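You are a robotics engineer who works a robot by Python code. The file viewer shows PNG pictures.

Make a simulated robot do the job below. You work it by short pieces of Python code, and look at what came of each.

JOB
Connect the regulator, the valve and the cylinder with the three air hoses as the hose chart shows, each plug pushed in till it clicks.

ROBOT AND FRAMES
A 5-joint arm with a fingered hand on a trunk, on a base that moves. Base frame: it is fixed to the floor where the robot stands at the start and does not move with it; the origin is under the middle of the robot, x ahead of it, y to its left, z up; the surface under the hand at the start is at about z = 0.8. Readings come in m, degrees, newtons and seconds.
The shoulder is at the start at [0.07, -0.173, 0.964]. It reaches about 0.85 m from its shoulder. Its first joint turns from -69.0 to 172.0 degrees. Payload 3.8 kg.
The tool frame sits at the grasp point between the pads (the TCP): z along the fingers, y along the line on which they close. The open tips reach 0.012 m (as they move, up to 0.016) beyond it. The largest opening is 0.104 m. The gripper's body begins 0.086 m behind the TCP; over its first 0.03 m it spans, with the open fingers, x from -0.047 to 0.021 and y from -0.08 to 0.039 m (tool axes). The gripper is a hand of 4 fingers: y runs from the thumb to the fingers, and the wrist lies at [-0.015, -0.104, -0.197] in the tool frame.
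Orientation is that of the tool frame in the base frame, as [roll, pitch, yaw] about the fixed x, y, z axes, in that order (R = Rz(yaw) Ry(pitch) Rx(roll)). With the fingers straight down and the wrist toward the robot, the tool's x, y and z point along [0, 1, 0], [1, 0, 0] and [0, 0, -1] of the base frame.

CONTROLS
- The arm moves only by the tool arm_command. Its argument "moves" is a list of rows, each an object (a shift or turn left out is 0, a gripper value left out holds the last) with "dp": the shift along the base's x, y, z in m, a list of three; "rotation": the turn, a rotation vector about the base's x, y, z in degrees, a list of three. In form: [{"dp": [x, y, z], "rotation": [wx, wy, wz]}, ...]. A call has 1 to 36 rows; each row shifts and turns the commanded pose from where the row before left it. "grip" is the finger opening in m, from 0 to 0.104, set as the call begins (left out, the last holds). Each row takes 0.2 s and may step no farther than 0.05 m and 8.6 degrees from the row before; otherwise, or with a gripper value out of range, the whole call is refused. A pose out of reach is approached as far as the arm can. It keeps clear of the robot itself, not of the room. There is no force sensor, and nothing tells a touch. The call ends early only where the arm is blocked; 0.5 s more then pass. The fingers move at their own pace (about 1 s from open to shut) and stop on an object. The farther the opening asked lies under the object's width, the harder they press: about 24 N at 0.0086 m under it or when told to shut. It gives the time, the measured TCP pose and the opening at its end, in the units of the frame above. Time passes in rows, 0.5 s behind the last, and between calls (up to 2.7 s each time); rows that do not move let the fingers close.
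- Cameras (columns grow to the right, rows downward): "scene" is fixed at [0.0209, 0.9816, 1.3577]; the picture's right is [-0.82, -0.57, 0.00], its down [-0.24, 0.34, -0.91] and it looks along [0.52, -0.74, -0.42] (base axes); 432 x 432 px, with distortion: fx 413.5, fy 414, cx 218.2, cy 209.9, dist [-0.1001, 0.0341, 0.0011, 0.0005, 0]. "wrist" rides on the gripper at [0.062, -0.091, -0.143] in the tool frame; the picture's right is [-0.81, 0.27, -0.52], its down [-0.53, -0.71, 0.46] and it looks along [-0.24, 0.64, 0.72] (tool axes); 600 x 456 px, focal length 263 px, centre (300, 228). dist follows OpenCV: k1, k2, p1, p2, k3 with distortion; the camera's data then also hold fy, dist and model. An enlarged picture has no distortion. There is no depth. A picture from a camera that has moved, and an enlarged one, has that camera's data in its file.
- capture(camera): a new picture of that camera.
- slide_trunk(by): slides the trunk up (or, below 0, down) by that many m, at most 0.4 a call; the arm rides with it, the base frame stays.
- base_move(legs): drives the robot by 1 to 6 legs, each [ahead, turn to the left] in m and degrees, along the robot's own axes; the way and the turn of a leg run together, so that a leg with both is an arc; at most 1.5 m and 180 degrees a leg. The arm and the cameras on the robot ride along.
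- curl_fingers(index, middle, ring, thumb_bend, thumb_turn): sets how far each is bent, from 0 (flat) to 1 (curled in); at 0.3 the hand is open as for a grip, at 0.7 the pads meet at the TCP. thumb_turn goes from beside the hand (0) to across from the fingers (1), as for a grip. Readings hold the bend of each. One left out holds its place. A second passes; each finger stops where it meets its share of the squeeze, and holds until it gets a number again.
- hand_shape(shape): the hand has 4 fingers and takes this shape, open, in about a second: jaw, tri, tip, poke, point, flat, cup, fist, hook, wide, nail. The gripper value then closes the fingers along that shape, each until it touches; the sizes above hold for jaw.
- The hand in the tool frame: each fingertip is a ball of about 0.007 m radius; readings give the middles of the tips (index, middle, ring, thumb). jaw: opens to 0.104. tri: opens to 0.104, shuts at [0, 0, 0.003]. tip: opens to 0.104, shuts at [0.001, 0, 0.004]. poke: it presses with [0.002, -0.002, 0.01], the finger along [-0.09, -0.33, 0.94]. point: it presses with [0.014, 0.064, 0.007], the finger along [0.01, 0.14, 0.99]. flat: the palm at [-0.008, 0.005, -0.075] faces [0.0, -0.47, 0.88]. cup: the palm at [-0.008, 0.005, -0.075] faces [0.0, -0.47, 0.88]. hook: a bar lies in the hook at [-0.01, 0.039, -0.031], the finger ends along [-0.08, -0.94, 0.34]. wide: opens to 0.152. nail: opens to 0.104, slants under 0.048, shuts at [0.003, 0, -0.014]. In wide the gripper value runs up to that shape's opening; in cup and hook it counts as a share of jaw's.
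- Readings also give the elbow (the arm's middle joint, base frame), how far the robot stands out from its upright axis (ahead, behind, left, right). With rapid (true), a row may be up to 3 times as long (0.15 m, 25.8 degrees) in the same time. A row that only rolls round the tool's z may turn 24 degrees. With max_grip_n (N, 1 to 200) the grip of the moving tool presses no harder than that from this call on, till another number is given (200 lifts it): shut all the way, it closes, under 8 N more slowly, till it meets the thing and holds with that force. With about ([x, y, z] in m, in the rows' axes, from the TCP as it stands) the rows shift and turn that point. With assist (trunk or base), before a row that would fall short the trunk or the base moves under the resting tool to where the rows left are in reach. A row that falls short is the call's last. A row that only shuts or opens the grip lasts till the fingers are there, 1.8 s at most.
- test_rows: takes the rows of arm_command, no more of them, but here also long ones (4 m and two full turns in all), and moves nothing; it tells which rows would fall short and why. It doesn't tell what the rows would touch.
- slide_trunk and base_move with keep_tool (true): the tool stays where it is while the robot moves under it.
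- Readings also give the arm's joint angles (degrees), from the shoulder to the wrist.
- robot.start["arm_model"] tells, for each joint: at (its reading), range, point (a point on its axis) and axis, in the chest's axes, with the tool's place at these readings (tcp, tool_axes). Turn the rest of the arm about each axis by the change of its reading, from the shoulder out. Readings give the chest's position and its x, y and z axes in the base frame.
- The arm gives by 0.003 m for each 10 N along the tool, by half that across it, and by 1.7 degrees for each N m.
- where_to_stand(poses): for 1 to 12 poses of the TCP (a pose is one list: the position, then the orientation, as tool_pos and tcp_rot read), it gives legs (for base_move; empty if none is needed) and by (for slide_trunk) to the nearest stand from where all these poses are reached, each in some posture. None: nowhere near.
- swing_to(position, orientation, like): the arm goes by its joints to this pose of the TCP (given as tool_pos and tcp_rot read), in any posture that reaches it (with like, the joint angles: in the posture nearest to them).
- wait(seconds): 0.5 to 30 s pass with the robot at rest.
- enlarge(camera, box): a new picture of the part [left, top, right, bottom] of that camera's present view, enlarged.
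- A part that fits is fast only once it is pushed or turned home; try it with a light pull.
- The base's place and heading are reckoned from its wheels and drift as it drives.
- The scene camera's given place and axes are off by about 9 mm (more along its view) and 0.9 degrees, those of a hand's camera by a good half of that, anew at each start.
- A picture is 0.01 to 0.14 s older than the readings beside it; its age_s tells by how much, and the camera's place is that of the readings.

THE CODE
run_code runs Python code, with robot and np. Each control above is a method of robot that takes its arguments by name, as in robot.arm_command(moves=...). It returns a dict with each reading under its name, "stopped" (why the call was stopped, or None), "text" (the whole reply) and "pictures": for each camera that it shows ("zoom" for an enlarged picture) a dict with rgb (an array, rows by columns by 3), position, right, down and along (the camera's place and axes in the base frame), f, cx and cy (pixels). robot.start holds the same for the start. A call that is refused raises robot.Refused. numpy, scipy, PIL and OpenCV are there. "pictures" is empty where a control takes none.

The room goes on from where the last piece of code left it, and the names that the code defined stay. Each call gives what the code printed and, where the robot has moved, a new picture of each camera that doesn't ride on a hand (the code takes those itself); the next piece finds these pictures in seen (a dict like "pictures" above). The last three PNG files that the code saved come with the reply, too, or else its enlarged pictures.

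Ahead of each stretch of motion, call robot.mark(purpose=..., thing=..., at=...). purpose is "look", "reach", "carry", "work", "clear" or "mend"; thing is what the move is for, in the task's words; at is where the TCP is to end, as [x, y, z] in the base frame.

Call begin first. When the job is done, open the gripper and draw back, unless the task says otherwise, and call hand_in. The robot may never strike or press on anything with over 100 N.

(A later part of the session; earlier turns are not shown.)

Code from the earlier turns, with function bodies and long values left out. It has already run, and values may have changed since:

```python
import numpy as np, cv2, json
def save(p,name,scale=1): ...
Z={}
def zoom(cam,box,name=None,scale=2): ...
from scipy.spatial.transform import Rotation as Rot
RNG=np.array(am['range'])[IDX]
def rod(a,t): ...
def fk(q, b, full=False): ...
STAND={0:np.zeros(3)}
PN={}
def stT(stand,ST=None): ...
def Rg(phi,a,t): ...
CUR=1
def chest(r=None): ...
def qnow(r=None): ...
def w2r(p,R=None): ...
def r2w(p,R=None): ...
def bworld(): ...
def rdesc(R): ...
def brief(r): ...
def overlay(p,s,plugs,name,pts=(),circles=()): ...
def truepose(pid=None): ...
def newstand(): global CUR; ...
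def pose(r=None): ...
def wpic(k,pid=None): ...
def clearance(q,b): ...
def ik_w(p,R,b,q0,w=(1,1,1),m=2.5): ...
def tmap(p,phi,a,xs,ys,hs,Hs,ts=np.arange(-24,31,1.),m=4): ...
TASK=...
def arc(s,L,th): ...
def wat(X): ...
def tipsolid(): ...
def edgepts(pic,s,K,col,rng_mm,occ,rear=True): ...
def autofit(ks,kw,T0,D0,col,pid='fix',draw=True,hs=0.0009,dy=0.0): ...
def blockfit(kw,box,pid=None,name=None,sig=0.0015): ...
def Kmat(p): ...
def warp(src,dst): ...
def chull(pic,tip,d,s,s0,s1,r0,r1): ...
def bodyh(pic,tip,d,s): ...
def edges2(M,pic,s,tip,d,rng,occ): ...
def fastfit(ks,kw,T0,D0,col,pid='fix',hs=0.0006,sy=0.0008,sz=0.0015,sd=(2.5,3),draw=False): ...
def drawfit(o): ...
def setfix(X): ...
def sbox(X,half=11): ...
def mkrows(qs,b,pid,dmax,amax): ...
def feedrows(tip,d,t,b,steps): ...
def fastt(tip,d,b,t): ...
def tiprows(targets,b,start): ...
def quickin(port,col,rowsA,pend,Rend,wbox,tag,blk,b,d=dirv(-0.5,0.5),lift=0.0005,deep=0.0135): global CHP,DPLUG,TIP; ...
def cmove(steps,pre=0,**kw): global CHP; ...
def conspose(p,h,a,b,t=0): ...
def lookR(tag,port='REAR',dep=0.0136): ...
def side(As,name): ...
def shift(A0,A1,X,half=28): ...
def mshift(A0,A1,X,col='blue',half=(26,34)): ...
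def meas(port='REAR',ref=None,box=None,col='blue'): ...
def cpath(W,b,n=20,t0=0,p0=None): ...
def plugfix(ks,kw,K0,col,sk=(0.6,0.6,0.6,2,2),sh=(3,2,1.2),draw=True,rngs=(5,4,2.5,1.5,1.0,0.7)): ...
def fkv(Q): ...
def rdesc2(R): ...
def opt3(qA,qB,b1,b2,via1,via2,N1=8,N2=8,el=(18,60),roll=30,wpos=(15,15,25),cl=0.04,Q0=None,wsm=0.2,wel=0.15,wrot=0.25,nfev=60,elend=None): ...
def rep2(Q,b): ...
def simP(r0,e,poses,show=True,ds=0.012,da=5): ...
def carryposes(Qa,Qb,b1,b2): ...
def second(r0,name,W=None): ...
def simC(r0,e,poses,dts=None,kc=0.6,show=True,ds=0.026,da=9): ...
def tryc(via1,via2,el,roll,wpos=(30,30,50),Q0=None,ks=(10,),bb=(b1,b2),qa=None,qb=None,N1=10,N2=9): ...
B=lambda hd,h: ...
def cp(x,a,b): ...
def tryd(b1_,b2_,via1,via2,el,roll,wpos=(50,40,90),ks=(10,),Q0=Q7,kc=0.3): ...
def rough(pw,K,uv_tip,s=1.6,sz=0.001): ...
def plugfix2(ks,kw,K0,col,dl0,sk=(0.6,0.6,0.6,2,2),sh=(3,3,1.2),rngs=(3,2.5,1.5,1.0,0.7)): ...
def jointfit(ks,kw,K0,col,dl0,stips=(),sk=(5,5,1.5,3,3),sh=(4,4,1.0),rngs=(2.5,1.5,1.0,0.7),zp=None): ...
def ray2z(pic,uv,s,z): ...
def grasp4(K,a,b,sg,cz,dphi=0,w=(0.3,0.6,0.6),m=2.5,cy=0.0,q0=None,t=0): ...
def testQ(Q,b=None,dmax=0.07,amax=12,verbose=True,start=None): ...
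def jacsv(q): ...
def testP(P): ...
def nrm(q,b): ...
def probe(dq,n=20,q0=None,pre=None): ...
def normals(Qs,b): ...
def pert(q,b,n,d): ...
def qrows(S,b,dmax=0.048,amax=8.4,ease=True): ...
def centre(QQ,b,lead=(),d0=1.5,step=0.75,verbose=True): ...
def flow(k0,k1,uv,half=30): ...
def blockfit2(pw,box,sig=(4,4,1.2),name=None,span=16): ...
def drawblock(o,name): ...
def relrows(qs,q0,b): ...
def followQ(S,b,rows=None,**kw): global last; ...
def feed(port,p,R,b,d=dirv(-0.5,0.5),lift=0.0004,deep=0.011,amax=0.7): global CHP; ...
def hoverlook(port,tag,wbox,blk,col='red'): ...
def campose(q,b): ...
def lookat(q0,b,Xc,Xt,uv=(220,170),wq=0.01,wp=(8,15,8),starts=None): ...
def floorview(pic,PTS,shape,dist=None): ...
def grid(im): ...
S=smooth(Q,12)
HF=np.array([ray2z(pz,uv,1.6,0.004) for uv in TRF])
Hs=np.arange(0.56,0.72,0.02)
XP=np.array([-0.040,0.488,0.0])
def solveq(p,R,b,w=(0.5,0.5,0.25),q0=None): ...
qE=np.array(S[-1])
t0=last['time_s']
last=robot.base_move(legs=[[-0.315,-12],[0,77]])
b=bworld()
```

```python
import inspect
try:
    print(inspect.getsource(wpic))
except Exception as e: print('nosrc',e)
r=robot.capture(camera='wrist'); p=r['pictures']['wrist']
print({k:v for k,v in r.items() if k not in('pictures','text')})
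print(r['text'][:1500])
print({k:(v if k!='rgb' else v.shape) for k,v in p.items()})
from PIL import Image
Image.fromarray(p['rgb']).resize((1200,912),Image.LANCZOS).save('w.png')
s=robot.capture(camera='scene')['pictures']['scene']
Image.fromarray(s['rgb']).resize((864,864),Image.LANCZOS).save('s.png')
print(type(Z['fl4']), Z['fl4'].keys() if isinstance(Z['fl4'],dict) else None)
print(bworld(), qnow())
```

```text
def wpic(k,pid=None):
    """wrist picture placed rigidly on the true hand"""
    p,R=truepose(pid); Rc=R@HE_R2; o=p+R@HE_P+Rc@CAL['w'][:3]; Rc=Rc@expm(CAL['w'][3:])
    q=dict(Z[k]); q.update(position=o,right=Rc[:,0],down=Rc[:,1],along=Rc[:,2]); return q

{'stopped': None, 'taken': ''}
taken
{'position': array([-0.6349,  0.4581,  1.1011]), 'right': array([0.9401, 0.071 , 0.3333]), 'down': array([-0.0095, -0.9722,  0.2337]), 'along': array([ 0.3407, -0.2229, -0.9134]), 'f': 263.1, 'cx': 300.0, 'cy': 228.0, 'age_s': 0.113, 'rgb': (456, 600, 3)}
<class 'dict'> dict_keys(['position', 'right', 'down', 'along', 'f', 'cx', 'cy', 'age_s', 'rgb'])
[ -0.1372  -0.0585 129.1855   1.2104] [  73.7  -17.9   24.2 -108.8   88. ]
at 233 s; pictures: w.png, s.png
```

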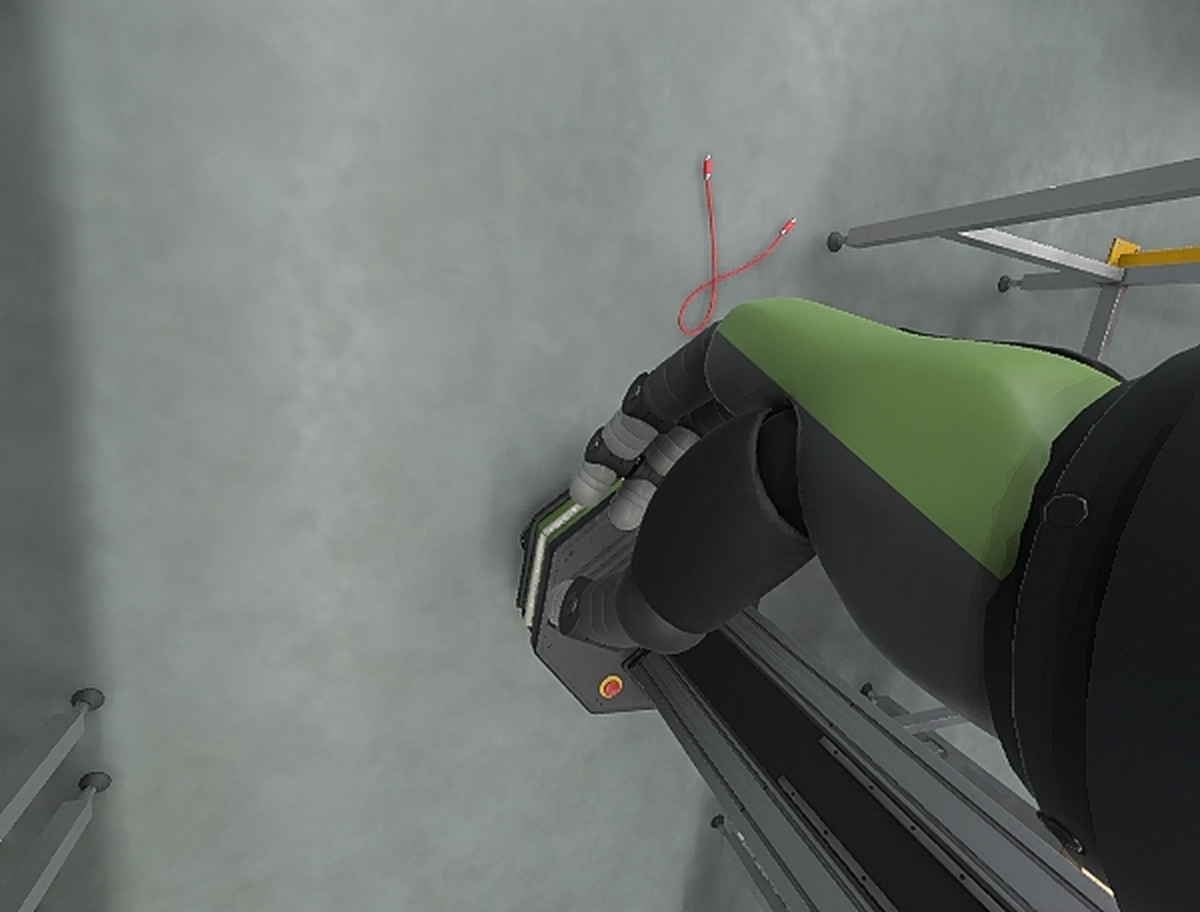

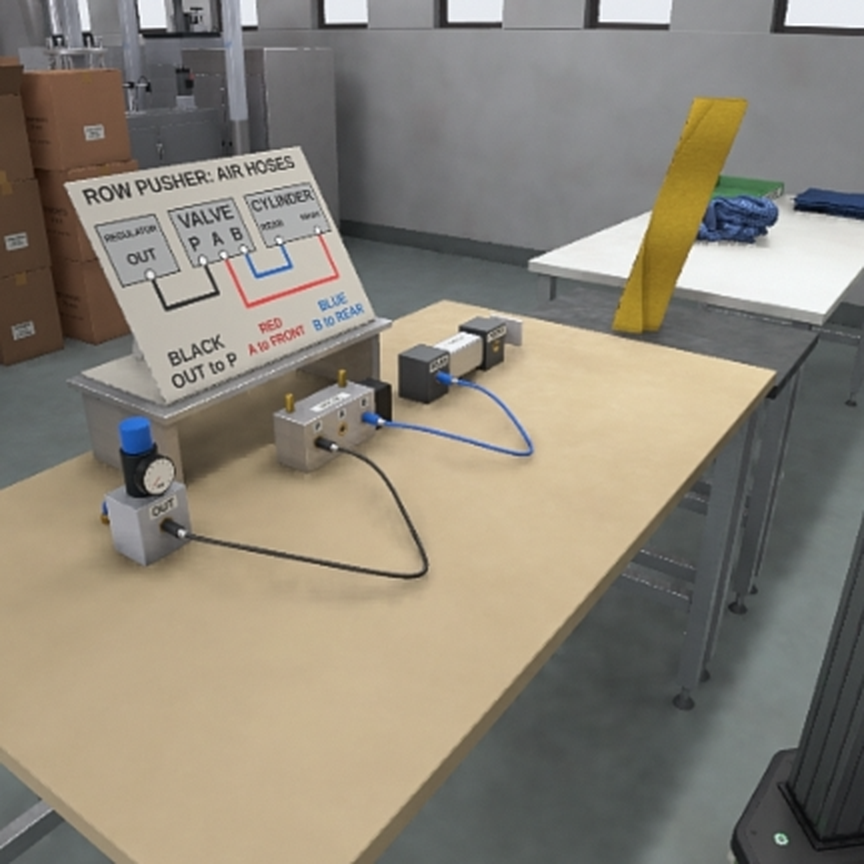

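```python
Z['fl5']=zoom('wrist',[320,65,430,175])
print(Z['fl5']['rgb'].shape, PN.keys())
pic=wpic('fl5')
s=2 if Z['fl5']['rgb'].shape[0]<500 else 1.5
overlay(pic,s,[],'a.png',pts=HF)
print(s)
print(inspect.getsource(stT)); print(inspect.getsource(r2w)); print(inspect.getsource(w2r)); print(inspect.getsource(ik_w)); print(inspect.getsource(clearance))
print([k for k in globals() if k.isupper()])
```

```text
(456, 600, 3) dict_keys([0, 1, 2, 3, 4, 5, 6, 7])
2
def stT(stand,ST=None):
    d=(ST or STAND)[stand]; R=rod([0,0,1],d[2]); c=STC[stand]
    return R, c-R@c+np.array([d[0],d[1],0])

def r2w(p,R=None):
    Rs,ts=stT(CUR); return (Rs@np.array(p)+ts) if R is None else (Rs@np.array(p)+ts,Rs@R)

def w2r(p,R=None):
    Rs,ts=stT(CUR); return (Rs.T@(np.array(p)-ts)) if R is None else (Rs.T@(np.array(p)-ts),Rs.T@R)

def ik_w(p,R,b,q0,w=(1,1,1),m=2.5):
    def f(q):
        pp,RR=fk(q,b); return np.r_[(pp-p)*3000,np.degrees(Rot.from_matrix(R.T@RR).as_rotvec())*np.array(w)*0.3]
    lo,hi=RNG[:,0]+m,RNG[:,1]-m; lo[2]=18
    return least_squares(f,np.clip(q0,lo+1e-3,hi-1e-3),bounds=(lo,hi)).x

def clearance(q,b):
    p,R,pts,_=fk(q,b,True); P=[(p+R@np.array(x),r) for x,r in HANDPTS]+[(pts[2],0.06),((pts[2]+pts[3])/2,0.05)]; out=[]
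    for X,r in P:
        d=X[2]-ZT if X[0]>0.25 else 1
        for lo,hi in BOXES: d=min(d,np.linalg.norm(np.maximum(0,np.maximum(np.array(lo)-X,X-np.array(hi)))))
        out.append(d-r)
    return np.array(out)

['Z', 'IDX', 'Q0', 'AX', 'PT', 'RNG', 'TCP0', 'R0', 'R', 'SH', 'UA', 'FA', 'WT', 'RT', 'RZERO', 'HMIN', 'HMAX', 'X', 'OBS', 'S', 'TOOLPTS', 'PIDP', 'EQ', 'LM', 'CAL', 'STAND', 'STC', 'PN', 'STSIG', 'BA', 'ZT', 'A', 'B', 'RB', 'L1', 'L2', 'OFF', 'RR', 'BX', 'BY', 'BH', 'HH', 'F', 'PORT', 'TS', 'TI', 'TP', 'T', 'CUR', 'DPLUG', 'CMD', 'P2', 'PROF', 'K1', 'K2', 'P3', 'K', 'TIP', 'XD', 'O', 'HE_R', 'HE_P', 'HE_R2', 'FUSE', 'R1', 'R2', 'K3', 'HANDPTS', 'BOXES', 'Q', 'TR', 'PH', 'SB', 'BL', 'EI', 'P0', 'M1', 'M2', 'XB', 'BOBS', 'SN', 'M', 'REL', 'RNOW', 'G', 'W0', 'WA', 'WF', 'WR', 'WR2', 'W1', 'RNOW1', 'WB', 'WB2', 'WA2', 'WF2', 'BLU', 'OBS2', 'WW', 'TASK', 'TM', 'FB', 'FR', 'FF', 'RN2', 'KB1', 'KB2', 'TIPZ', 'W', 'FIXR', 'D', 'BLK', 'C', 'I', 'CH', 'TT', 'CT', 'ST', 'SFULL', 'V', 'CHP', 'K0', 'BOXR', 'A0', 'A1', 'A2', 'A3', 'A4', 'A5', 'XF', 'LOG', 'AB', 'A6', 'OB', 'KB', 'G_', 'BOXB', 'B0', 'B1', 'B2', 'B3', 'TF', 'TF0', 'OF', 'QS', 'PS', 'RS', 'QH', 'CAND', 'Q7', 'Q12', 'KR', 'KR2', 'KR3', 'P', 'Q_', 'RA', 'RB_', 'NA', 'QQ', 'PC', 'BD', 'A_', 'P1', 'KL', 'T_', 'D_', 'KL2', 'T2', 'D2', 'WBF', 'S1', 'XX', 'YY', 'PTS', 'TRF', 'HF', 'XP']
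at 233 s; pictures: a.png
```

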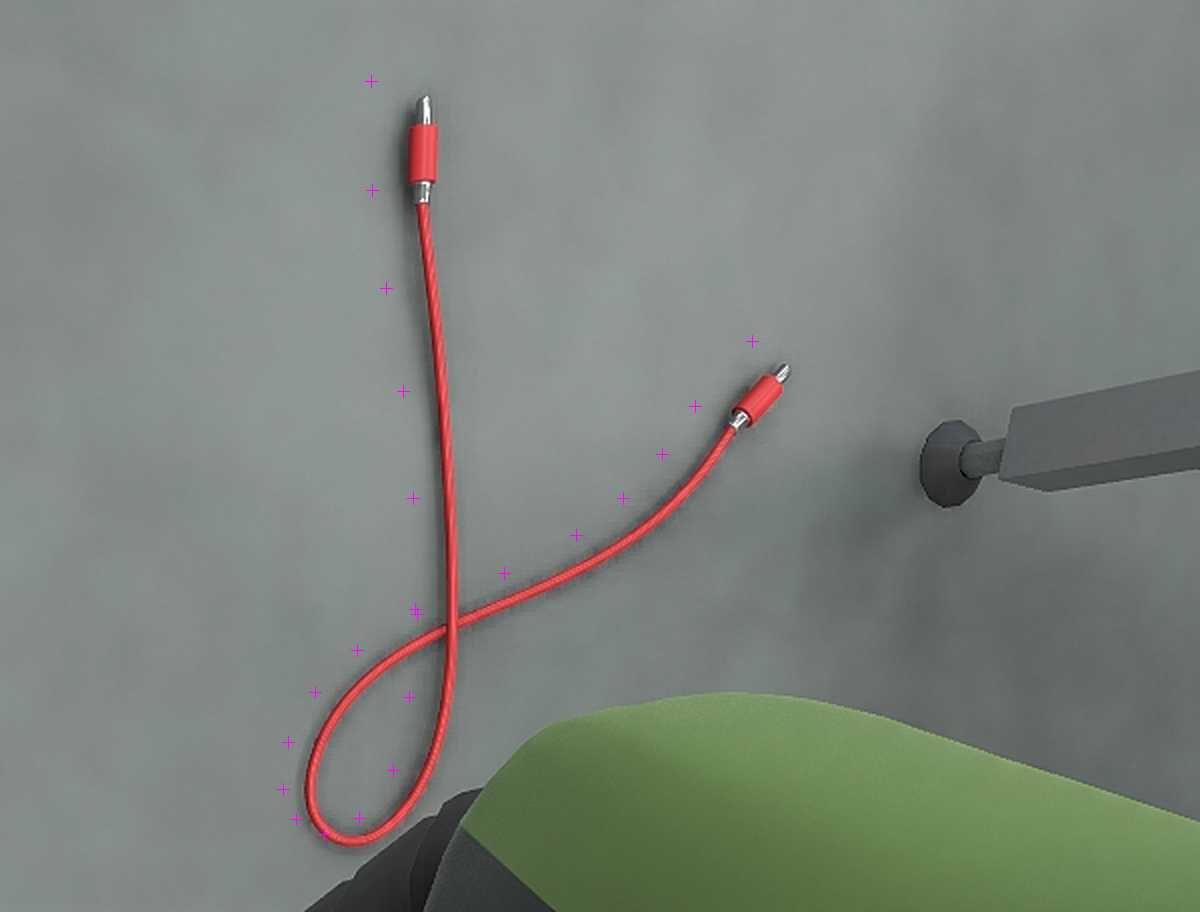

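```python
uv=[(425,96),(423,204),(434,300),(445,420),(451,540),(452,626),(448,700),(434,770),(400,822),(352,842),(320,826),(309,790),(320,744),(355,692),(400,654),(452,626),(520,597),(600,558),(660,516),(705,470),(735,428),(787,366)]
H5=np.array([ray2z(pic,u,2,0.004) for u in uv])
print(H5.round(3))
L=np.r_[0,np.cumsum(np.linalg.norm(np.diff(H5,axis=0),axis=1))]; print(L.round(3))
from scipy.optimize import least_squares
from scipy.interpolate import splprep, splev
tck,u_=splprep(HF[:,:2].T,s=0); DH=np.array(splev(np.linspace(0,1,2000),tck)).T
bw=bworld()
def ap(x,P):
    R=rod([0,0,1],x[2])[:2,:2]; return (P[:,:2]-bw[:2])@R.T+bw[:2]+x[:2]
def res(x):
    P=ap(x,H5); d=np.array([np.linalg.norm(DH-p,axis=1).min() for p in P])
    return np.r_[d/0.003,(P[0]-HF[0,:2])/0.003,(P[-1]-HF[-1,:2])/0.003,x[:2]/0.02,x[2]/0.05]
o=least_squares(res,[0,0,0.02]); print(o.x[:2],np.degrees(o.x[2]),o.fun.round(1))
print(STAND)
```

```text
[[-0.024  0.861  0.004]
 [-0.017  0.811  0.004]
 [-0.004  0.766  0.004]
 [ 0.013  0.709  0.004]
 [ 0.026  0.649  0.004]
 [ 0.034  0.605  0.004]
 [ 0.038  0.565  0.004]
 [ 0.035  0.527  0.004]
 [ 0.017  0.497  0.004]
 [-0.012  0.483  0.004]
 [-0.033  0.49   0.004]
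 [-0.043  0.509  0.004]
 [-0.039  0.534  0.004]
 [-0.022  0.563  0.004]
 [ 0.003  0.586  0.004]
 [ 0.034  0.605  0.004]
 [ 0.075  0.625  0.004]
 [ 0.124  0.652  0.004]
 [ 0.16   0.68   0.004]
 [ 0.185  0.708  0.004]
 [ 0.201  0.733  0.004]
 [ 0.23   0.771  0.004]]
[0.    0.051 0.098 0.157 0.219 0.264 0.303 0.341 0.376 0.408 0.431 0.451 0.477 0.511 0.545 0.581 0.627 0.683 0.728 0.766 0.796 0.843]
[-0.0019 -0.0018] 1.8230267139411942 [ 0.5  0.5  0.4  0.5  0.3  0.   1.   1.2  0.7  0.2  1.1  1.2  0.5  0.2  0.1  0.   0.1  0.3  0.3  0.3  0.2  0.6  0.4  0.3 -0.6  0.3 -0.1 -0.1  0.6]
{0: array([0., 0., 0.]), 1: array([-0.0125,  0.0063,  0.0057]), 2: array([-0., -0., -0.]), 3: array([-0.0129,  0.0073,  0.0057]), 4: array([ 0.,  0., -0.]), 5: array([-0.0027,  0.0014,  0.0137]), 6: array([-0.0033,  0.0039,  0.0137]), 7: array([-0.004 ,  0.0009,  0.0137]), 8: array([-0.0047,  0.0007,  0.0137]), 9: array([-0.003 ,  0.0043,  0.0137]), 10: array([0.0006, 0.0021, 0.0137])}
at 233 s; pictures: none, as the robot has not moved
```

```python
x=o.x
H5w=np.c_[ap(x,H5),np.full(len(H5),0.003)]
c=chest(); old=STAND[CUR].copy(); bw0=bworld()
# new drift: heading + x[2]; base position + x[:2]
STAND[CUR]=np.array([old[0],old[1],old[2]+x[2]])
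d_=bw0[:2]+x[:2]-bworld()[:2]; STAND[CUR][:2]+=d_
print(bworld(),STAND[CUR])
tck,u_=splprep(H5w[:,:2].T,s=0); DH=np.array(splev(np.linspace(0,1,3000),tck)).T
LS=np.r_[0,np.cumsum(np.linalg.norm(np.diff(DH,axis=0),axis=1))]; print('length',LS[-1])
for sm in [0.40,0.41,LS[-1]/2,0.43]:
    i=np.searchsorted(LS,sm); t_=DH[i+10]-DH[i-10]; print(round(sm,3),DH[i].round(4),np.degrees(np.arctan2(t_[1],t_[0])).round(1))
i=np.searchsorted(LS,LS[-1]/2); XP=np.r_[DH[i],0.0]
b=bworld()
for h in [0.56,0.575,0.59,0.61]:
  for hd in [155,163,170]:
    bb=np.r_[b[:3],h]
    q=solveq(XP+[0,0,0.0],Rg(hd,0,0),bb,q0=np.array([-16,33,97,-64,72.])); p_,R_=fk(q,bb); print(h,hd,q.round(1),((p_-XP)*1000).round(1),np.round(rdesc(R_),1))
print(RNG)
```

```text
[ -0.1391  -0.0602 131.0086   1.2104] [-0.0013  0.0004  0.0455]
length 0.846599591842831
0.4 [-0.0216  0.4873] -160.9
0.41 [-0.0314  0.4853] -176.2
0.423 [-0.0445  0.487 ] 161.0
0.43 [-0.0507  0.49  ] 146.6
0.56 155 [-16.3  33.7  96.5 -67.6  77. ] [0. 0. 0.] [157.7   0.9   3.6]
0.56 163 [-18.3  34.7  97.1 -62.5  72.3] [0. 0. 0.] [164.9   0.7   2.2]
0.56 170 [-19.9  35.5  97.4 -58.1  68.5] [0. 0. 0.] [170.9   0.3   0.9]
0.575 155 [-15.6  32.6  93.2 -64.6  75.7] [0. 0. 0.] [158.3   1.2   4.3]
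0.575 163 [-17.5  33.4  93.7 -59.5  70.8] [0. 0. 0.] [165.6   0.9   2.8]
0.575 170 [-19.   34.2  94.  -55.1  66.8] [0. 0. 0.] [171.5   0.5   1.4]
0.59 155 [-14.7  31.4  89.7 -61.4  74.3] [0. 0. 0.] [159.    1.4   4.9]
0.59 163 [-16.5  32.2  90.2 -56.4  69.2] [0. 0. 0.] [166.3   1.1   3.3]
0.59 170 [-17.9  32.8  90.4 -52.2  65.1] [0. 0. 0.] [172.2   0.7   1.9]
0.61 155 [-13.4  30.   84.8 -57.1  72.4] [0. 0. 0.] [159.9   1.7   5.7]
0.61 163 [-15.1  30.6  85.3 -52.2  67.1] [0. 0. 0.] [167.2   1.5   4. ]
0.61 170 [-16.4  31.1  85.4 -48.1  62.9] [0. 0. 0.] [173.    1.1   2.5]
[[ -66.  170.]
 [ -23.  147.]
 [   2.  144.]
 [-115.  115.]
 [-172.  172.]]
at 233 s; pictures: none, as the robot has not moved
```

```python
XP=np.array([-0.0375,0.4855,0.0]); bb=np.r_[b[:3],0.572]
qP=solveq(XP,Rg(174,0,0),bb,q0=np.array([-16,33,97,-64,72.])); p_,R_=fk(qP,bb); print(qP.round(1),p_,np.round(rdesc(R_),1))
q0=qnow(); 
S=np.array([qE+(qP-qE)*t for t in np.linspace(0,1,80)])
for q in S[::8]: 
    p_,R_,pts,_=fk(q,b,True); print(q.round(0),p_.round(3),np.round(rdesc(R_),0),'elbow',pts[2].round(2))
rows=relrows(qrows(S,b),S[0],b); print(len(rows))
print(robot.test_rows(moves=rows)['text'][:600])
```

```text
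[-21.1  35.7  94.9 -52.7  66.1] [-0.0375  0.4855  0.    ] [174.4   0.1   0.4]
[  74.  -18.   24. -109.   88.] [-0.594  0.366  0.948] [151. -10.  42.] elbow [-0.35  0.28  1.15]
[  64.  -13.   31. -103.   86.] [-0.565  0.41   0.879] [147.  -7.  43.] elbow [-0.32  0.29  1.09]
[ 55.  -7.  38. -98.  84.] [-0.521  0.449  0.81 ] [144.  -4.  41.] elbow [-0.28  0.3   1.04]
[ 45.  -2.  46. -92.  81.] [-0.461  0.48   0.746] [141.  -1.  38.] elbow [-0.24  0.29  0.99]
[ 35.   4.  53. -86.  79.] [-0.391  0.503  0.692] [140.   1.  34.] elbow [-0.19  0.28  0.95]
[ 26.   9.  60. -80.  77.] [-0.315  0.517  0.652] [141.   4.  28.] elbow [-0.13  0.27  0.92]
[ 16.  15.  67. -75.  75.] [-0.238  0.524  0.626] [144.   5.  21.] elbow [-0.07  0.25  0.9 ]
[  7.  20.  74. -69.  72.] [-0.168  0.524  0.615] [149.   5.  14.] elbow [-0.01  0.23  0.9 ]
[ -3.  25.  81. -63.  70.] [-0.109  0.517  0.616] [157.   4.   8.] elbow [0.04 0.21 0.9 ]
[-13.  31.  89. -58.  68.] [-0.064  0.503  0.626] [165.   2.   3.] elbow [0.1  0.19 0.92]
18
every row is in reach
fingertips at the last pose, as now bent (base frame): [[-0.018, 0.505, 0.632], [0.0, 0.502, 0.632], [0.012, 0.472, 0.692], [-0.016, 0.459, 0.634]]
at 233 s; pictures: scene
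```

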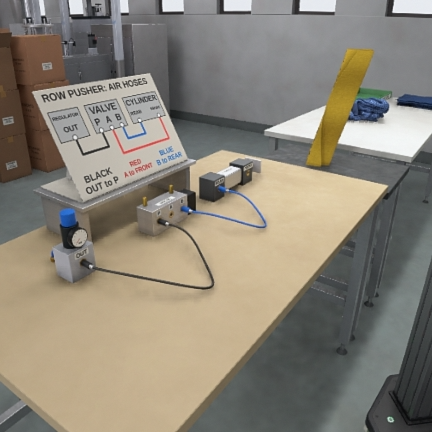

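```python
p_,R_,pts,_=fk(qP,b,True); print('elbow at end',pts[2])
robot.mark(purpose='mend',thing='red air hose, fallen to the floor: pick it up by its middle',at=wat([XP[0],XP[1],0.0]))
last=robot.hand_shape(shape='nail'); print(last['fingertips'],last['opening'])
ok=followQ(S,b,rows,grip=0.022); brief(last)
print(last['text'])
```

```text
elbow at end [0.1392 0.1798 0.9425]
[[0.0016, 0.0588, 0.0025], [-0.0098, -0.0053, -0.0427], [-0.0242, -0.0072, -0.0557], [-0.0003, -0.0603, 0.0023]] 0.0931
stopped None | t 238.5 | world [-0.0369  0.4852  0.6376] [174.4   0.3   0.3] | open 0.0228 | q [-20.9  35.6  94.4 -52.2  66. ] | h 1.2104
   tips [[0.0028, 0.0187, -0.0142], [-0.0084, -0.0038, -0.0471], [-0.0248, -0.0066, -0.0554], [0.0014, -0.0188, -0.0152]] [0.72, 0.93, 0.95, 0.5, 1.0]
time_s: 238.5
tool_pos: [-0.0115, 0.4806, 0.6372]
tcp_rot: [-179.6, -0.3, 171.8]
opening: 0.0228
shape: nail
bend: [0.72, 0.93, 0.95, 0.5, 1.0]
fingertips: [[0.0028, 0.0187, -0.0142], [-0.0084, -0.0038, -0.0471], [-0.0248, -0.0066, -0.0554], [0.0014, -0.0188, -0.0152]]
joint angles: [-20.9, 35.6, 0.0, 94.4, 0.0, -52.2, 66.0]
elbow: [0.151, 0.1662, 0.9436]
joints allow a turn about the tool's z of: [0.0, 0.0]
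trunk travel left (down, up): [-0.663, 0.277]
robot x, y, heading: [-0.1403, -0.0571, 128.4]
stands out: [0.395, 0.272, 0.309, 0.492]
chest position: [-0.1378, -0.0607, 1.2104]
chest axes: [[-0.6205, 0.7842, 0.0], [-0.7842, -0.6205, 0.0003], [0.0002, 0.0002, 1.0]]
at 238 s; pictures: scene
```

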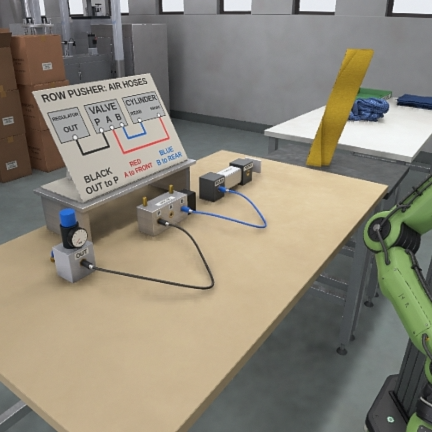

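```python
Z['n0']=robot.capture(camera='wrist')['pictures']['wrist']; picn0=wpic('n0')
overlay(picn0,1.6,[],'a.png',pts=H5w)
last=robot.slide_trunk(by=-0.4); brief(last)
Z['n1']=robot.capture(camera='wrist')['pictures']['wrist']; picn1=wpic('n1')
overlay(picn1,1.6,[],'b.png',pts=H5w)
```

```text
stopped None | t 243.6 | world [-0.0377  0.485   0.2378] [174.4   0.2   0.4] | open 0.0228 | q [-20.8  35.4  94.2 -52.1  65.7] | h 0.8121
   tips [[0.0028, 0.0187, -0.0142], [-0.0084, -0.0038, -0.0471], [-0.0248, -0.0066, -0.0554], [0.0014, -0.0188, -0.0152]] [0.72, 0.93, 0.95, 0.5, 1.0]
at 244 s; pictures: scene, a.png, b.png
```

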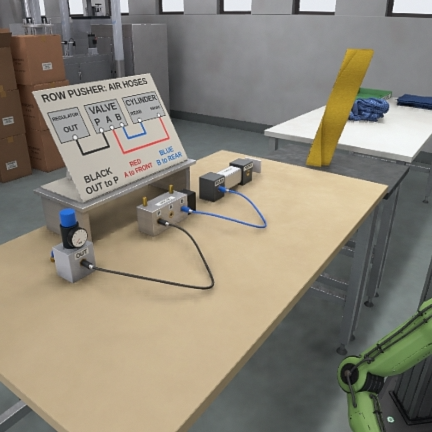

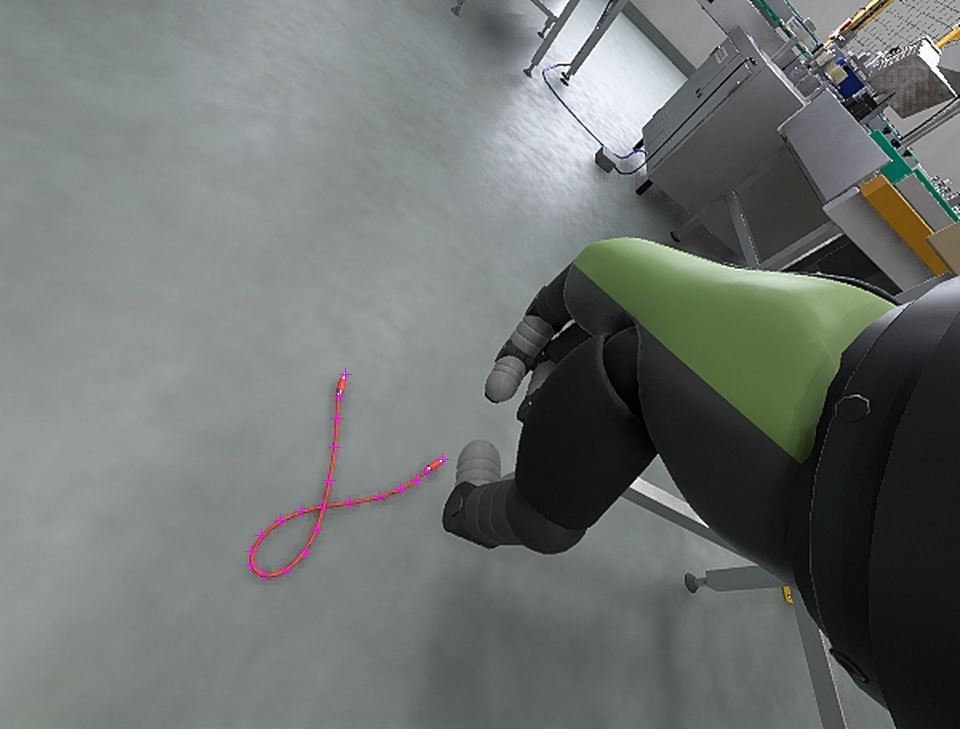

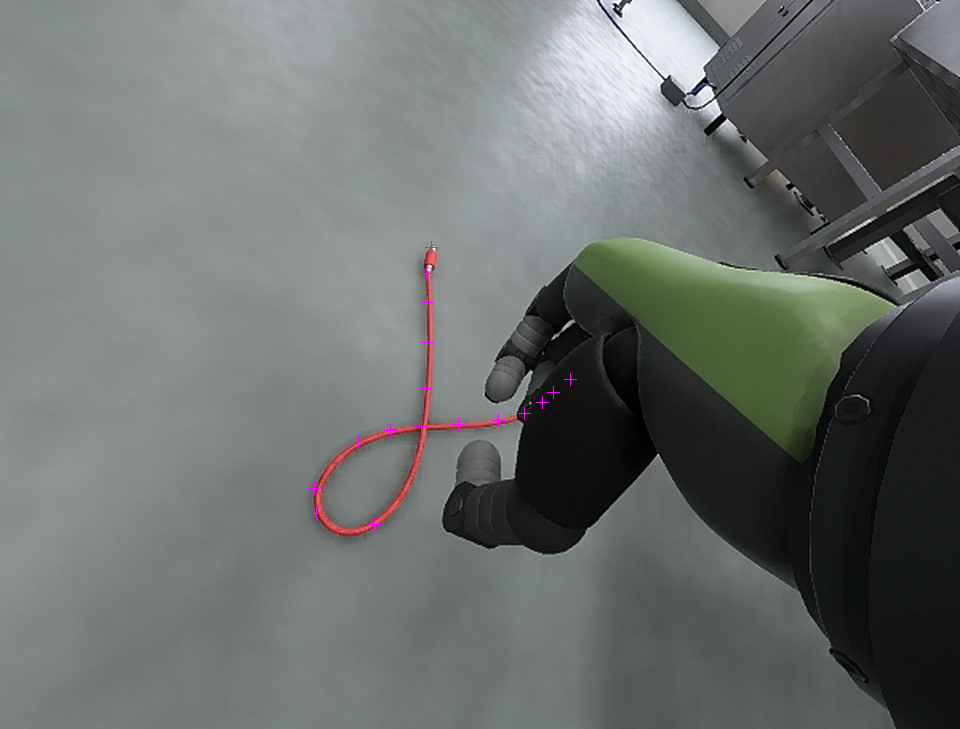

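```python
Z['n1z']=zoom('wrist',[180,220,320,350]); picn1z=wpic('n1z')
last=robot.slide_trunk(by=-0.215); brief(last)
Z['n2']=robot.capture(camera='wrist')['pictures']['wrist']; picn2=wpic('n2')
p,R=truepose(); T=[p+R@np.array(f) for f in last['fingertips']]
overlay(picn2,1.6,[],'a.png',pts=list(H5w)+T)
Z['n2z']=zoom('wrist',[230,200,380,350]); picn2z=wpic('n2z')
overlay(picn2z,2,[],'b.png',pts=list(H5w)+T)
```

```text
stopped None | t 246.6 | world [-0.0369  0.4841  0.0231] [174.5   0.1   0.4] | open 0.0228 | q [-20.8  35.4  94.3 -52.1  65.8] | h 0.5974
   tips [[0.0028, 0.0187, -0.0142], [-0.0084, -0.0038, -0.0471], [-0.0248, -0.0066, -0.0554], [0.0014, -0.0188, -0.0152]] [0.72, 0.93, 0.95, 0.5, 1.0]
at 247 s; pictures: scene, a.png, b.png
```

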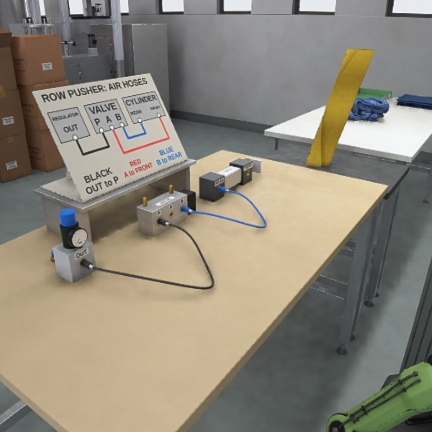

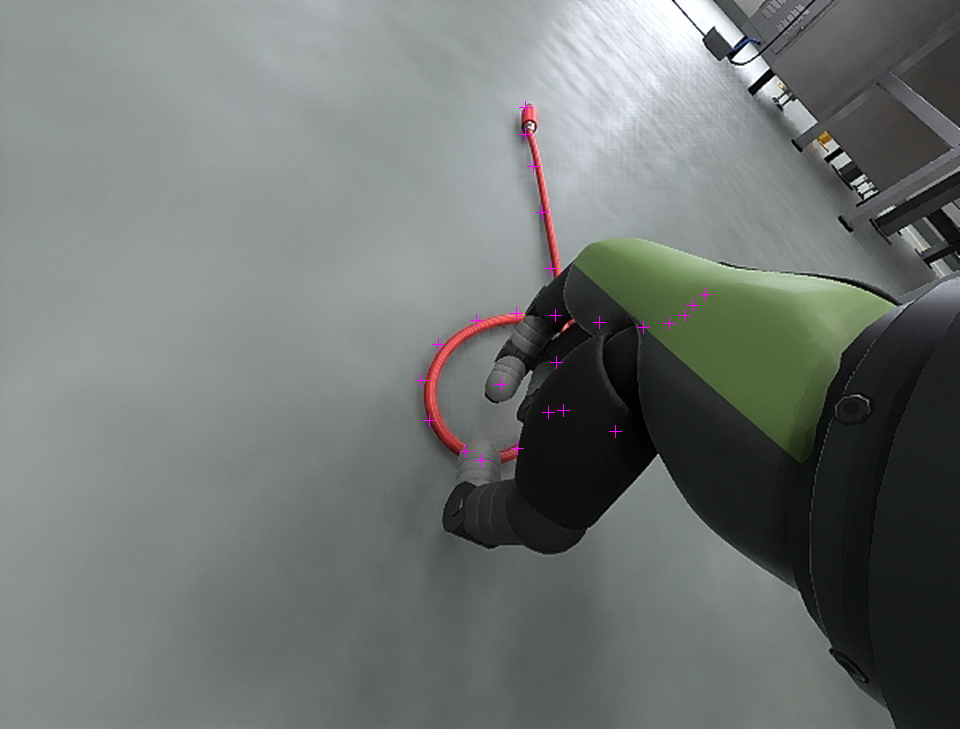

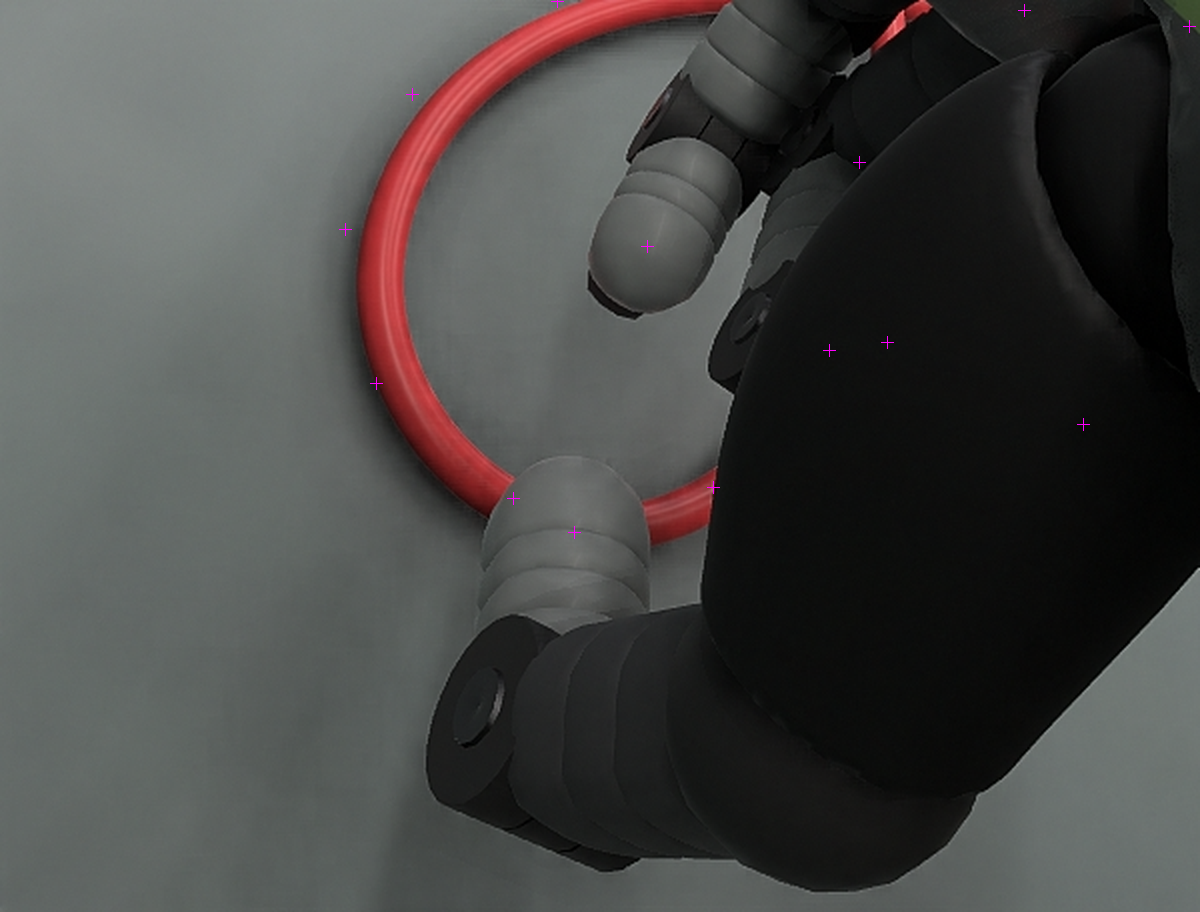

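```python
from scipy import ndimage as ndi
def redmask(rgb):
    r,g,b_=[rgb[...,i].astype(float) for i in range(3)]
    return (r-0.5*(g+b_))/(r+g+b_+30)
def centre_pts(pic,thr=0.12,minw=1.5):
    m=redmask(pic['rgb']); up=3
    M=cv2.resize(m,None,fx=up,fy=up,interpolation=cv2.INTER_CUBIC)>thr
    D=ndi.distance_transform_edt(M); Ds=ndi.gaussian_filter(D,1.5)
    # ridge
    Hxx=ndi.gaussian_filter(D,2,order=(0,2));Hyy=ndi.gaussian_filter(D,2,order=(2,0));Hxy=ndi.gaussian_filter(D,2,order=(1,1))
    ang=0.5*np.arctan2(2*Hxy,Hxx-Hyy)+np.pi/2
    yy,xx=np.nonzero(D>minw*up*0.7); a=ang[yy,xx]; dx,dy=np.cos(a),np.sin(a)
    v0=Ds[yy,xx]; v1=ndi.map_coordinates(Ds,[yy+dy,xx+dx],order=1); v2=ndi.map_coordinates(Ds,[yy-dy,xx-dx],order=1)
    k=(v0>=v1)&(v0>=v2)
    return np.c_[(xx[k]+0.5)/up,(yy[k]+0.5)/up],D[yy[k],xx[k]]/up
c1,w1=centre_pts(picn1z); c2,w2=centre_pts(picn2z)
k2=(w2>np.percentile(w2,30))&(c2[:,0]<245)&(c2[:,1]>15); c2,w2=c2[k2],w2[k2]
k2b=None
from scipy.spatial import cKDTree
for z0 in np.arange(-0.006,0.0121,0.002):
    P1=np.array([ray2z(picn1z,u,1,z0) for u in c1]); P2=np.array([ray2z(picn2z,u,1,z0) for u in c2])
    d,_=cKDTree(P1).query(P2); 
    dist=(P2-picn2z['position'])@picn2z['along']
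    print(round(z0,3),(d.mean()*1000).round(2),(d.std()*1000).round(2),'diam',np.median(2*w2*dist/picn2z['f']*1000).round(2))
P1=np.array([ray2z(picn1z,u,1,0.003) for u in c1]); c2a,w2a=centre_pts(picn2z); P2=np.array([ray2z(picn2z,u,1,0.003) for u in c2a])
im=np.full((900,900,3),255,np.uint8)
def px(P): return (int((P[0]+0.10)*6000),int((0.60-P[1])*6000))
for P in P1: cv2.circle(im,px(P),1,(255,0,0),-1)
for P in P2: cv2.circle(im,px(P),1,(0,0,255),-1)
for P in T[:1]+T[3:]: cv2.circle(im,px(P),42,(0,150,0),1)
cv2.drawMarker(im,px((T[0]+T[3])/2),(0,150,0))
Image.fromarray(im).save('a.png'); print(T[0],T[3])
```

```text
-0.006 0.99 0.92 diam 4.25
-0.004 0.77 0.72 diam 4.2
-0.002 0.6 0.53 diam 4.16
0.0 0.47 0.39 diam 4.11
0.002 0.39 0.33 diam 4.06
0.004 0.38 0.32 diam 4.01
0.006 0.39 0.31 diam 3.96
0.008 0.42 0.37 diam 3.91
0.01 0.52 0.51 diam 3.86
0.012 0.68 0.71 diam 3.81
[-0.0379  0.503   0.0372] [-0.0401  0.4656  0.0384]
at 247 s; pictures: a.png
```

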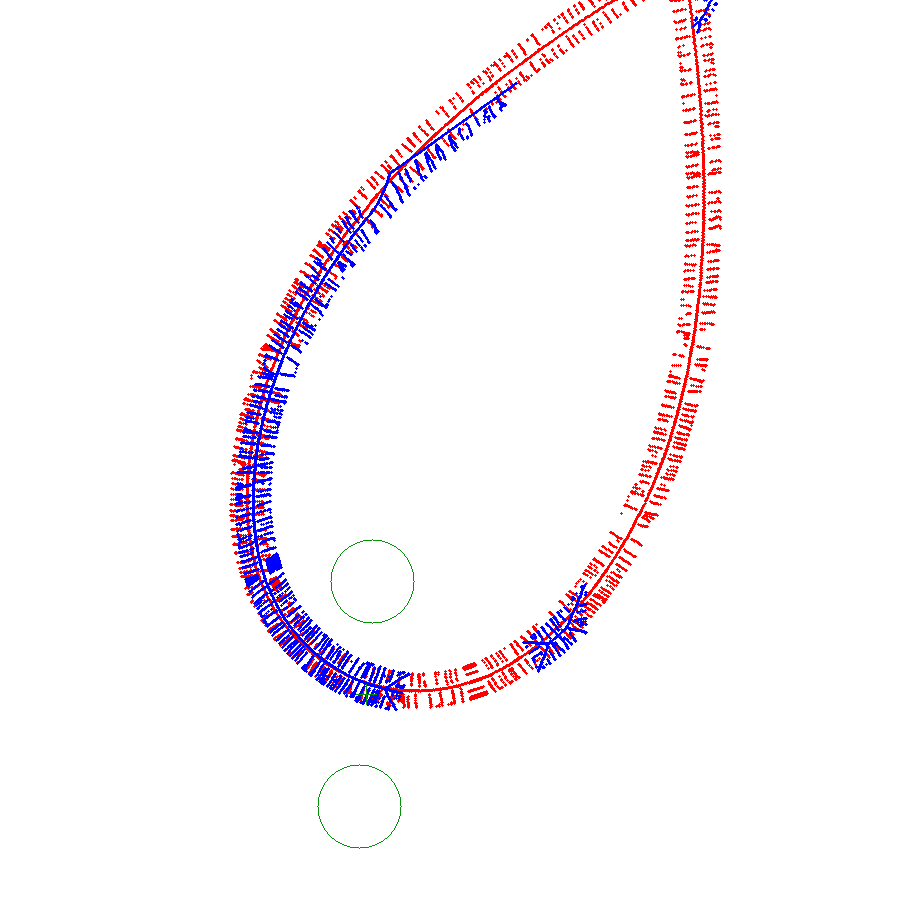

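```python
pb,Rb_=pose(); hb=last['chest position'][2]; qb=np.array(last['joint angles'])
last=robot.slide_trunk(by=-0.0315); brief(last)
pa,Ra=pose(); print('dTCP',(pa-pb)*1000,'dh',(last['chest position'][2]-hb)*1000,np.array(last['joint angles'])-qb, np.degrees(Rot.from_matrix(Ra@Rb_.T).as_rotvec()))
Z['n3z']=zoom('wrist',[250,215,360,325]); picn3z=wpic('n3z')
p,R=truepose(); T=[p+R@np.array(f) for f in last['fingertips']]
overlay(picn3z,2,[],'b.png',pts=T)
```

```text
stopped None | t 247.7 | world [-0.0383  0.4855 -0.0075] [174.7   0.3   0.3] | open 0.023 | q [-20.9  35.5  94.6 -52.2  65.9] | h 0.5657
   tips [[0.0033, 0.0189, -0.0138], [-0.0084, -0.0038, -0.0471], [-0.0248, -0.0066, -0.0554], [0.0014, -0.0188, -0.0152]] [0.72, 0.93, 0.95, 0.5, 1.0]
dTCP [ -1.3557   1.5479 -30.5946] dh -31.70000000000006 [-0.1  0.1  0.   0.3  0.  -0.1  0.1] [0.1026 0.1804 0.1847]
at 248 s; pictures: scene, b.png
```

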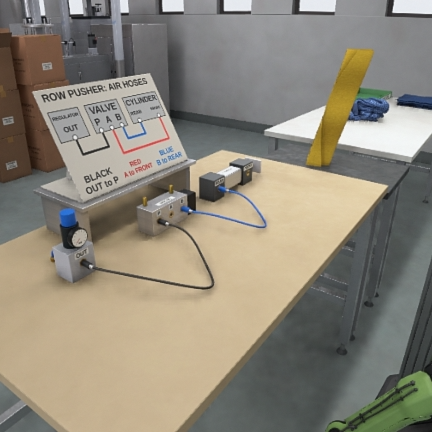

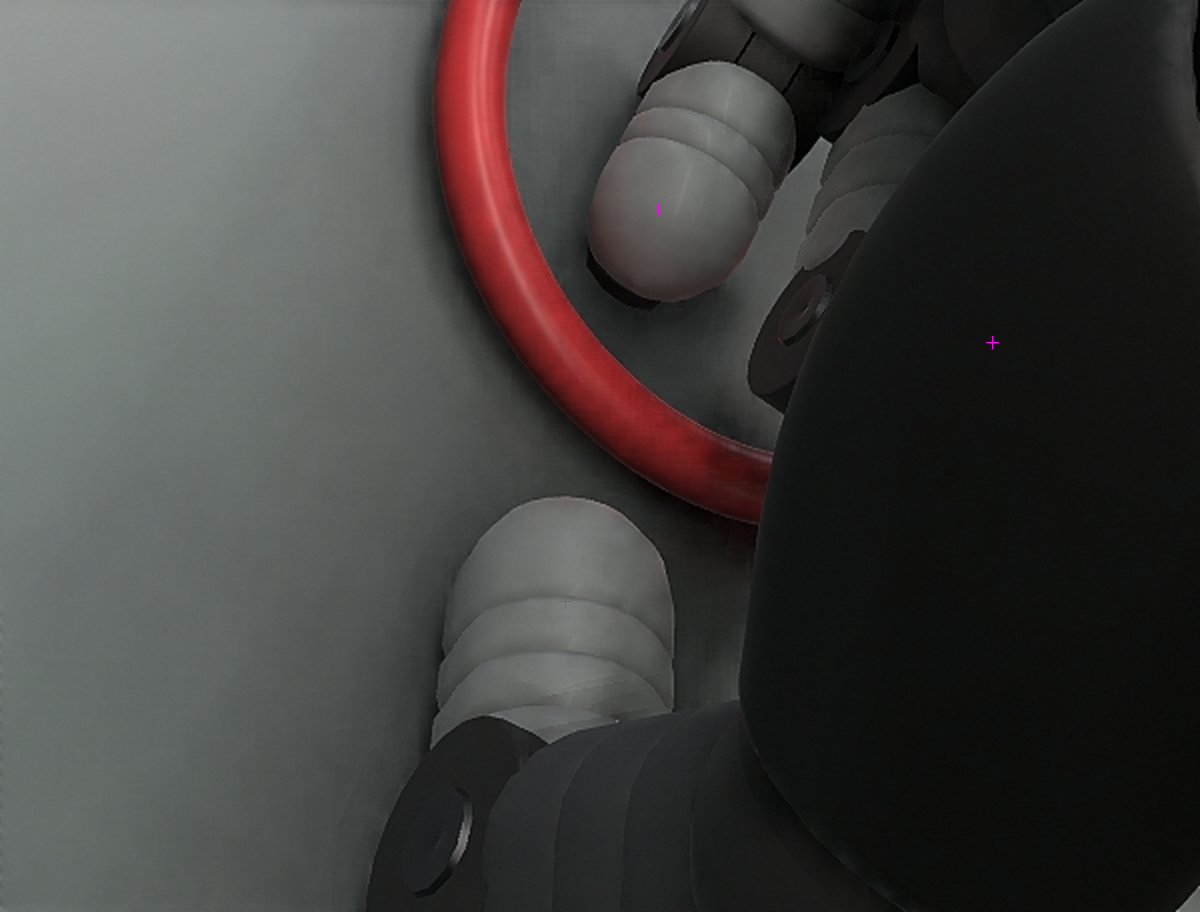

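```python
Z0={'dp':[0,0,0]}
last=robot.arm_command(moves=[{'dp':[0,0,-0.001]}]+[Z0]*4,grip=0,max_grip_n=5); brief(last)
Z['n4z']=zoom('wrist',[250,215,360,325]); picn4z=wpic('n4z')
p,R=truepose(); T=[p+R@np.array(f) for f in last['fingertips']]; print(T[0],T[3])
overlay(picn4z,2,[],'b.png',pts=T)
```

```text
stopped None | t 249.2 | world [-0.0387  0.488  -0.0059] [174.6   0.4   0. ] | open 0.0029 | q [-20.8  35.7  94.5 -52.   66. ] | h 0.5657
   tips [[0.0045, 0.009, -0.0125], [-0.0085, -0.0047, -0.0479], [-0.0248, -0.0066, -0.0554], [0.0022, -0.0098, -0.0135]] [0.75, 0.93, 0.95, 0.5, 1.0]
[-0.0423  0.4974  0.0066] [-0.0417  0.4785  0.0076]
at 250 s; pictures: scene, b.png
```

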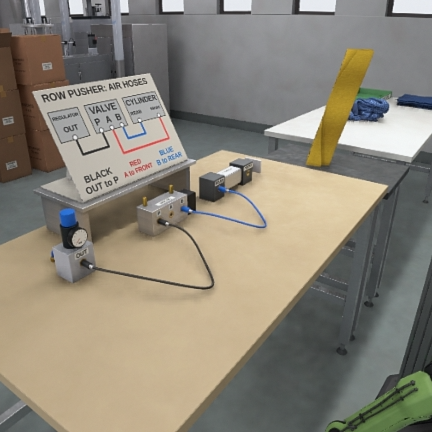

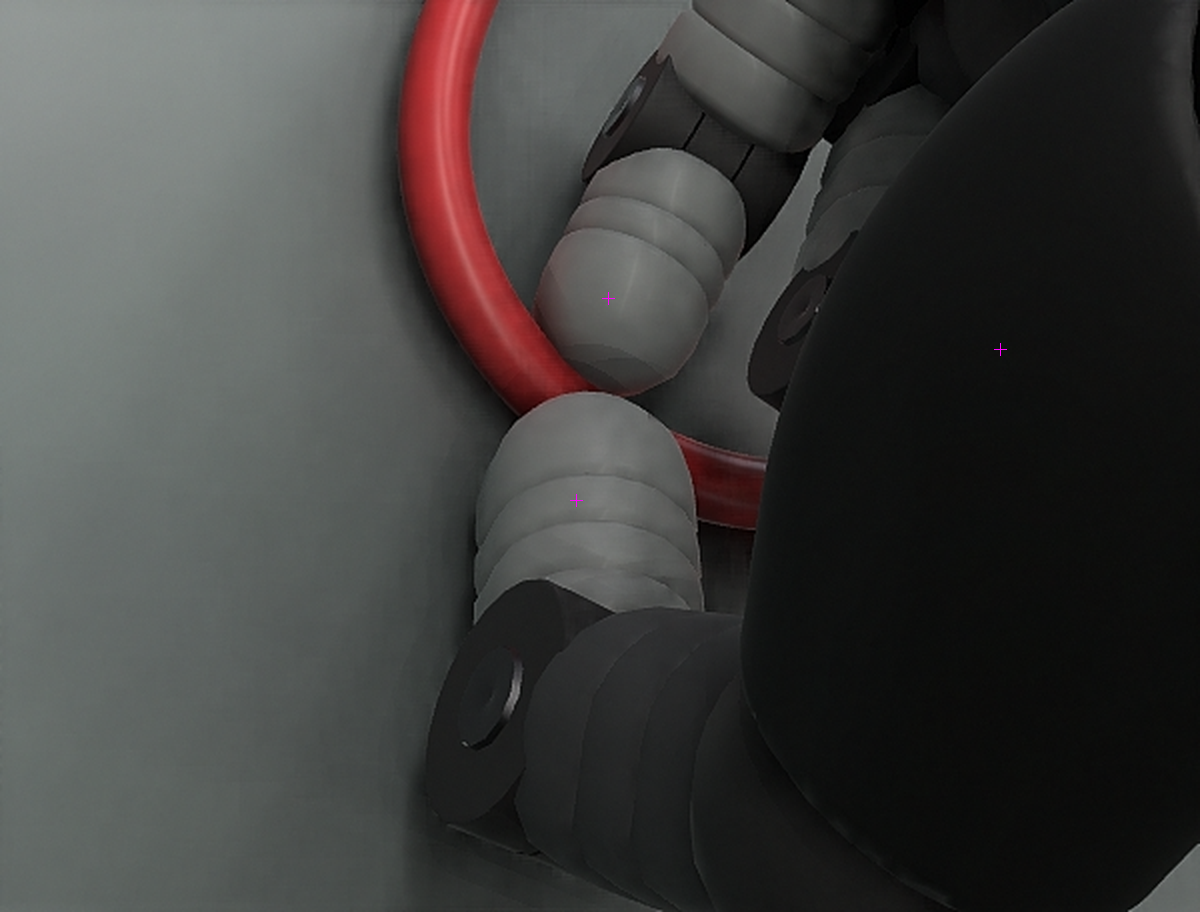

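```python
last=robot.slide_trunk(by=0.03); brief(last)
Z['n5z']=zoom('wrist',[250,215,360,325]); picn5z=wpic('n5z')
p,R=truepose(); T=[p+R@np.array(f) for f in last['fingertips']]; print(T[0],T[3])
overlay(picn5z,2,[],'b.png',pts=T)
Z['n5']=robot.capture(camera='wrist')['pictures']['wrist']; save(Z['n5'],'a.png',1.6)
```

```text
stopped None | t 250.6 | world [-0.0376  0.4859  0.0199] [174.4   0.2   0.5] | open 0.0001 | q [-20.8  35.4  94.2 -52.1  65.8] | h 0.5938
   tips [[0.0037, 0.0068, -0.013], [-0.0099, -0.0038, -0.056], [-0.0246, -0.0054, -0.0624], [0.0022, -0.0077, -0.0141]] [0.75, 0.99, 1.0, 0.5, 1.0]
[-0.0406  0.4932  0.0328] [-0.0405  0.4786  0.034 ]
at 251 s; pictures: scene, b.png, a.png
```

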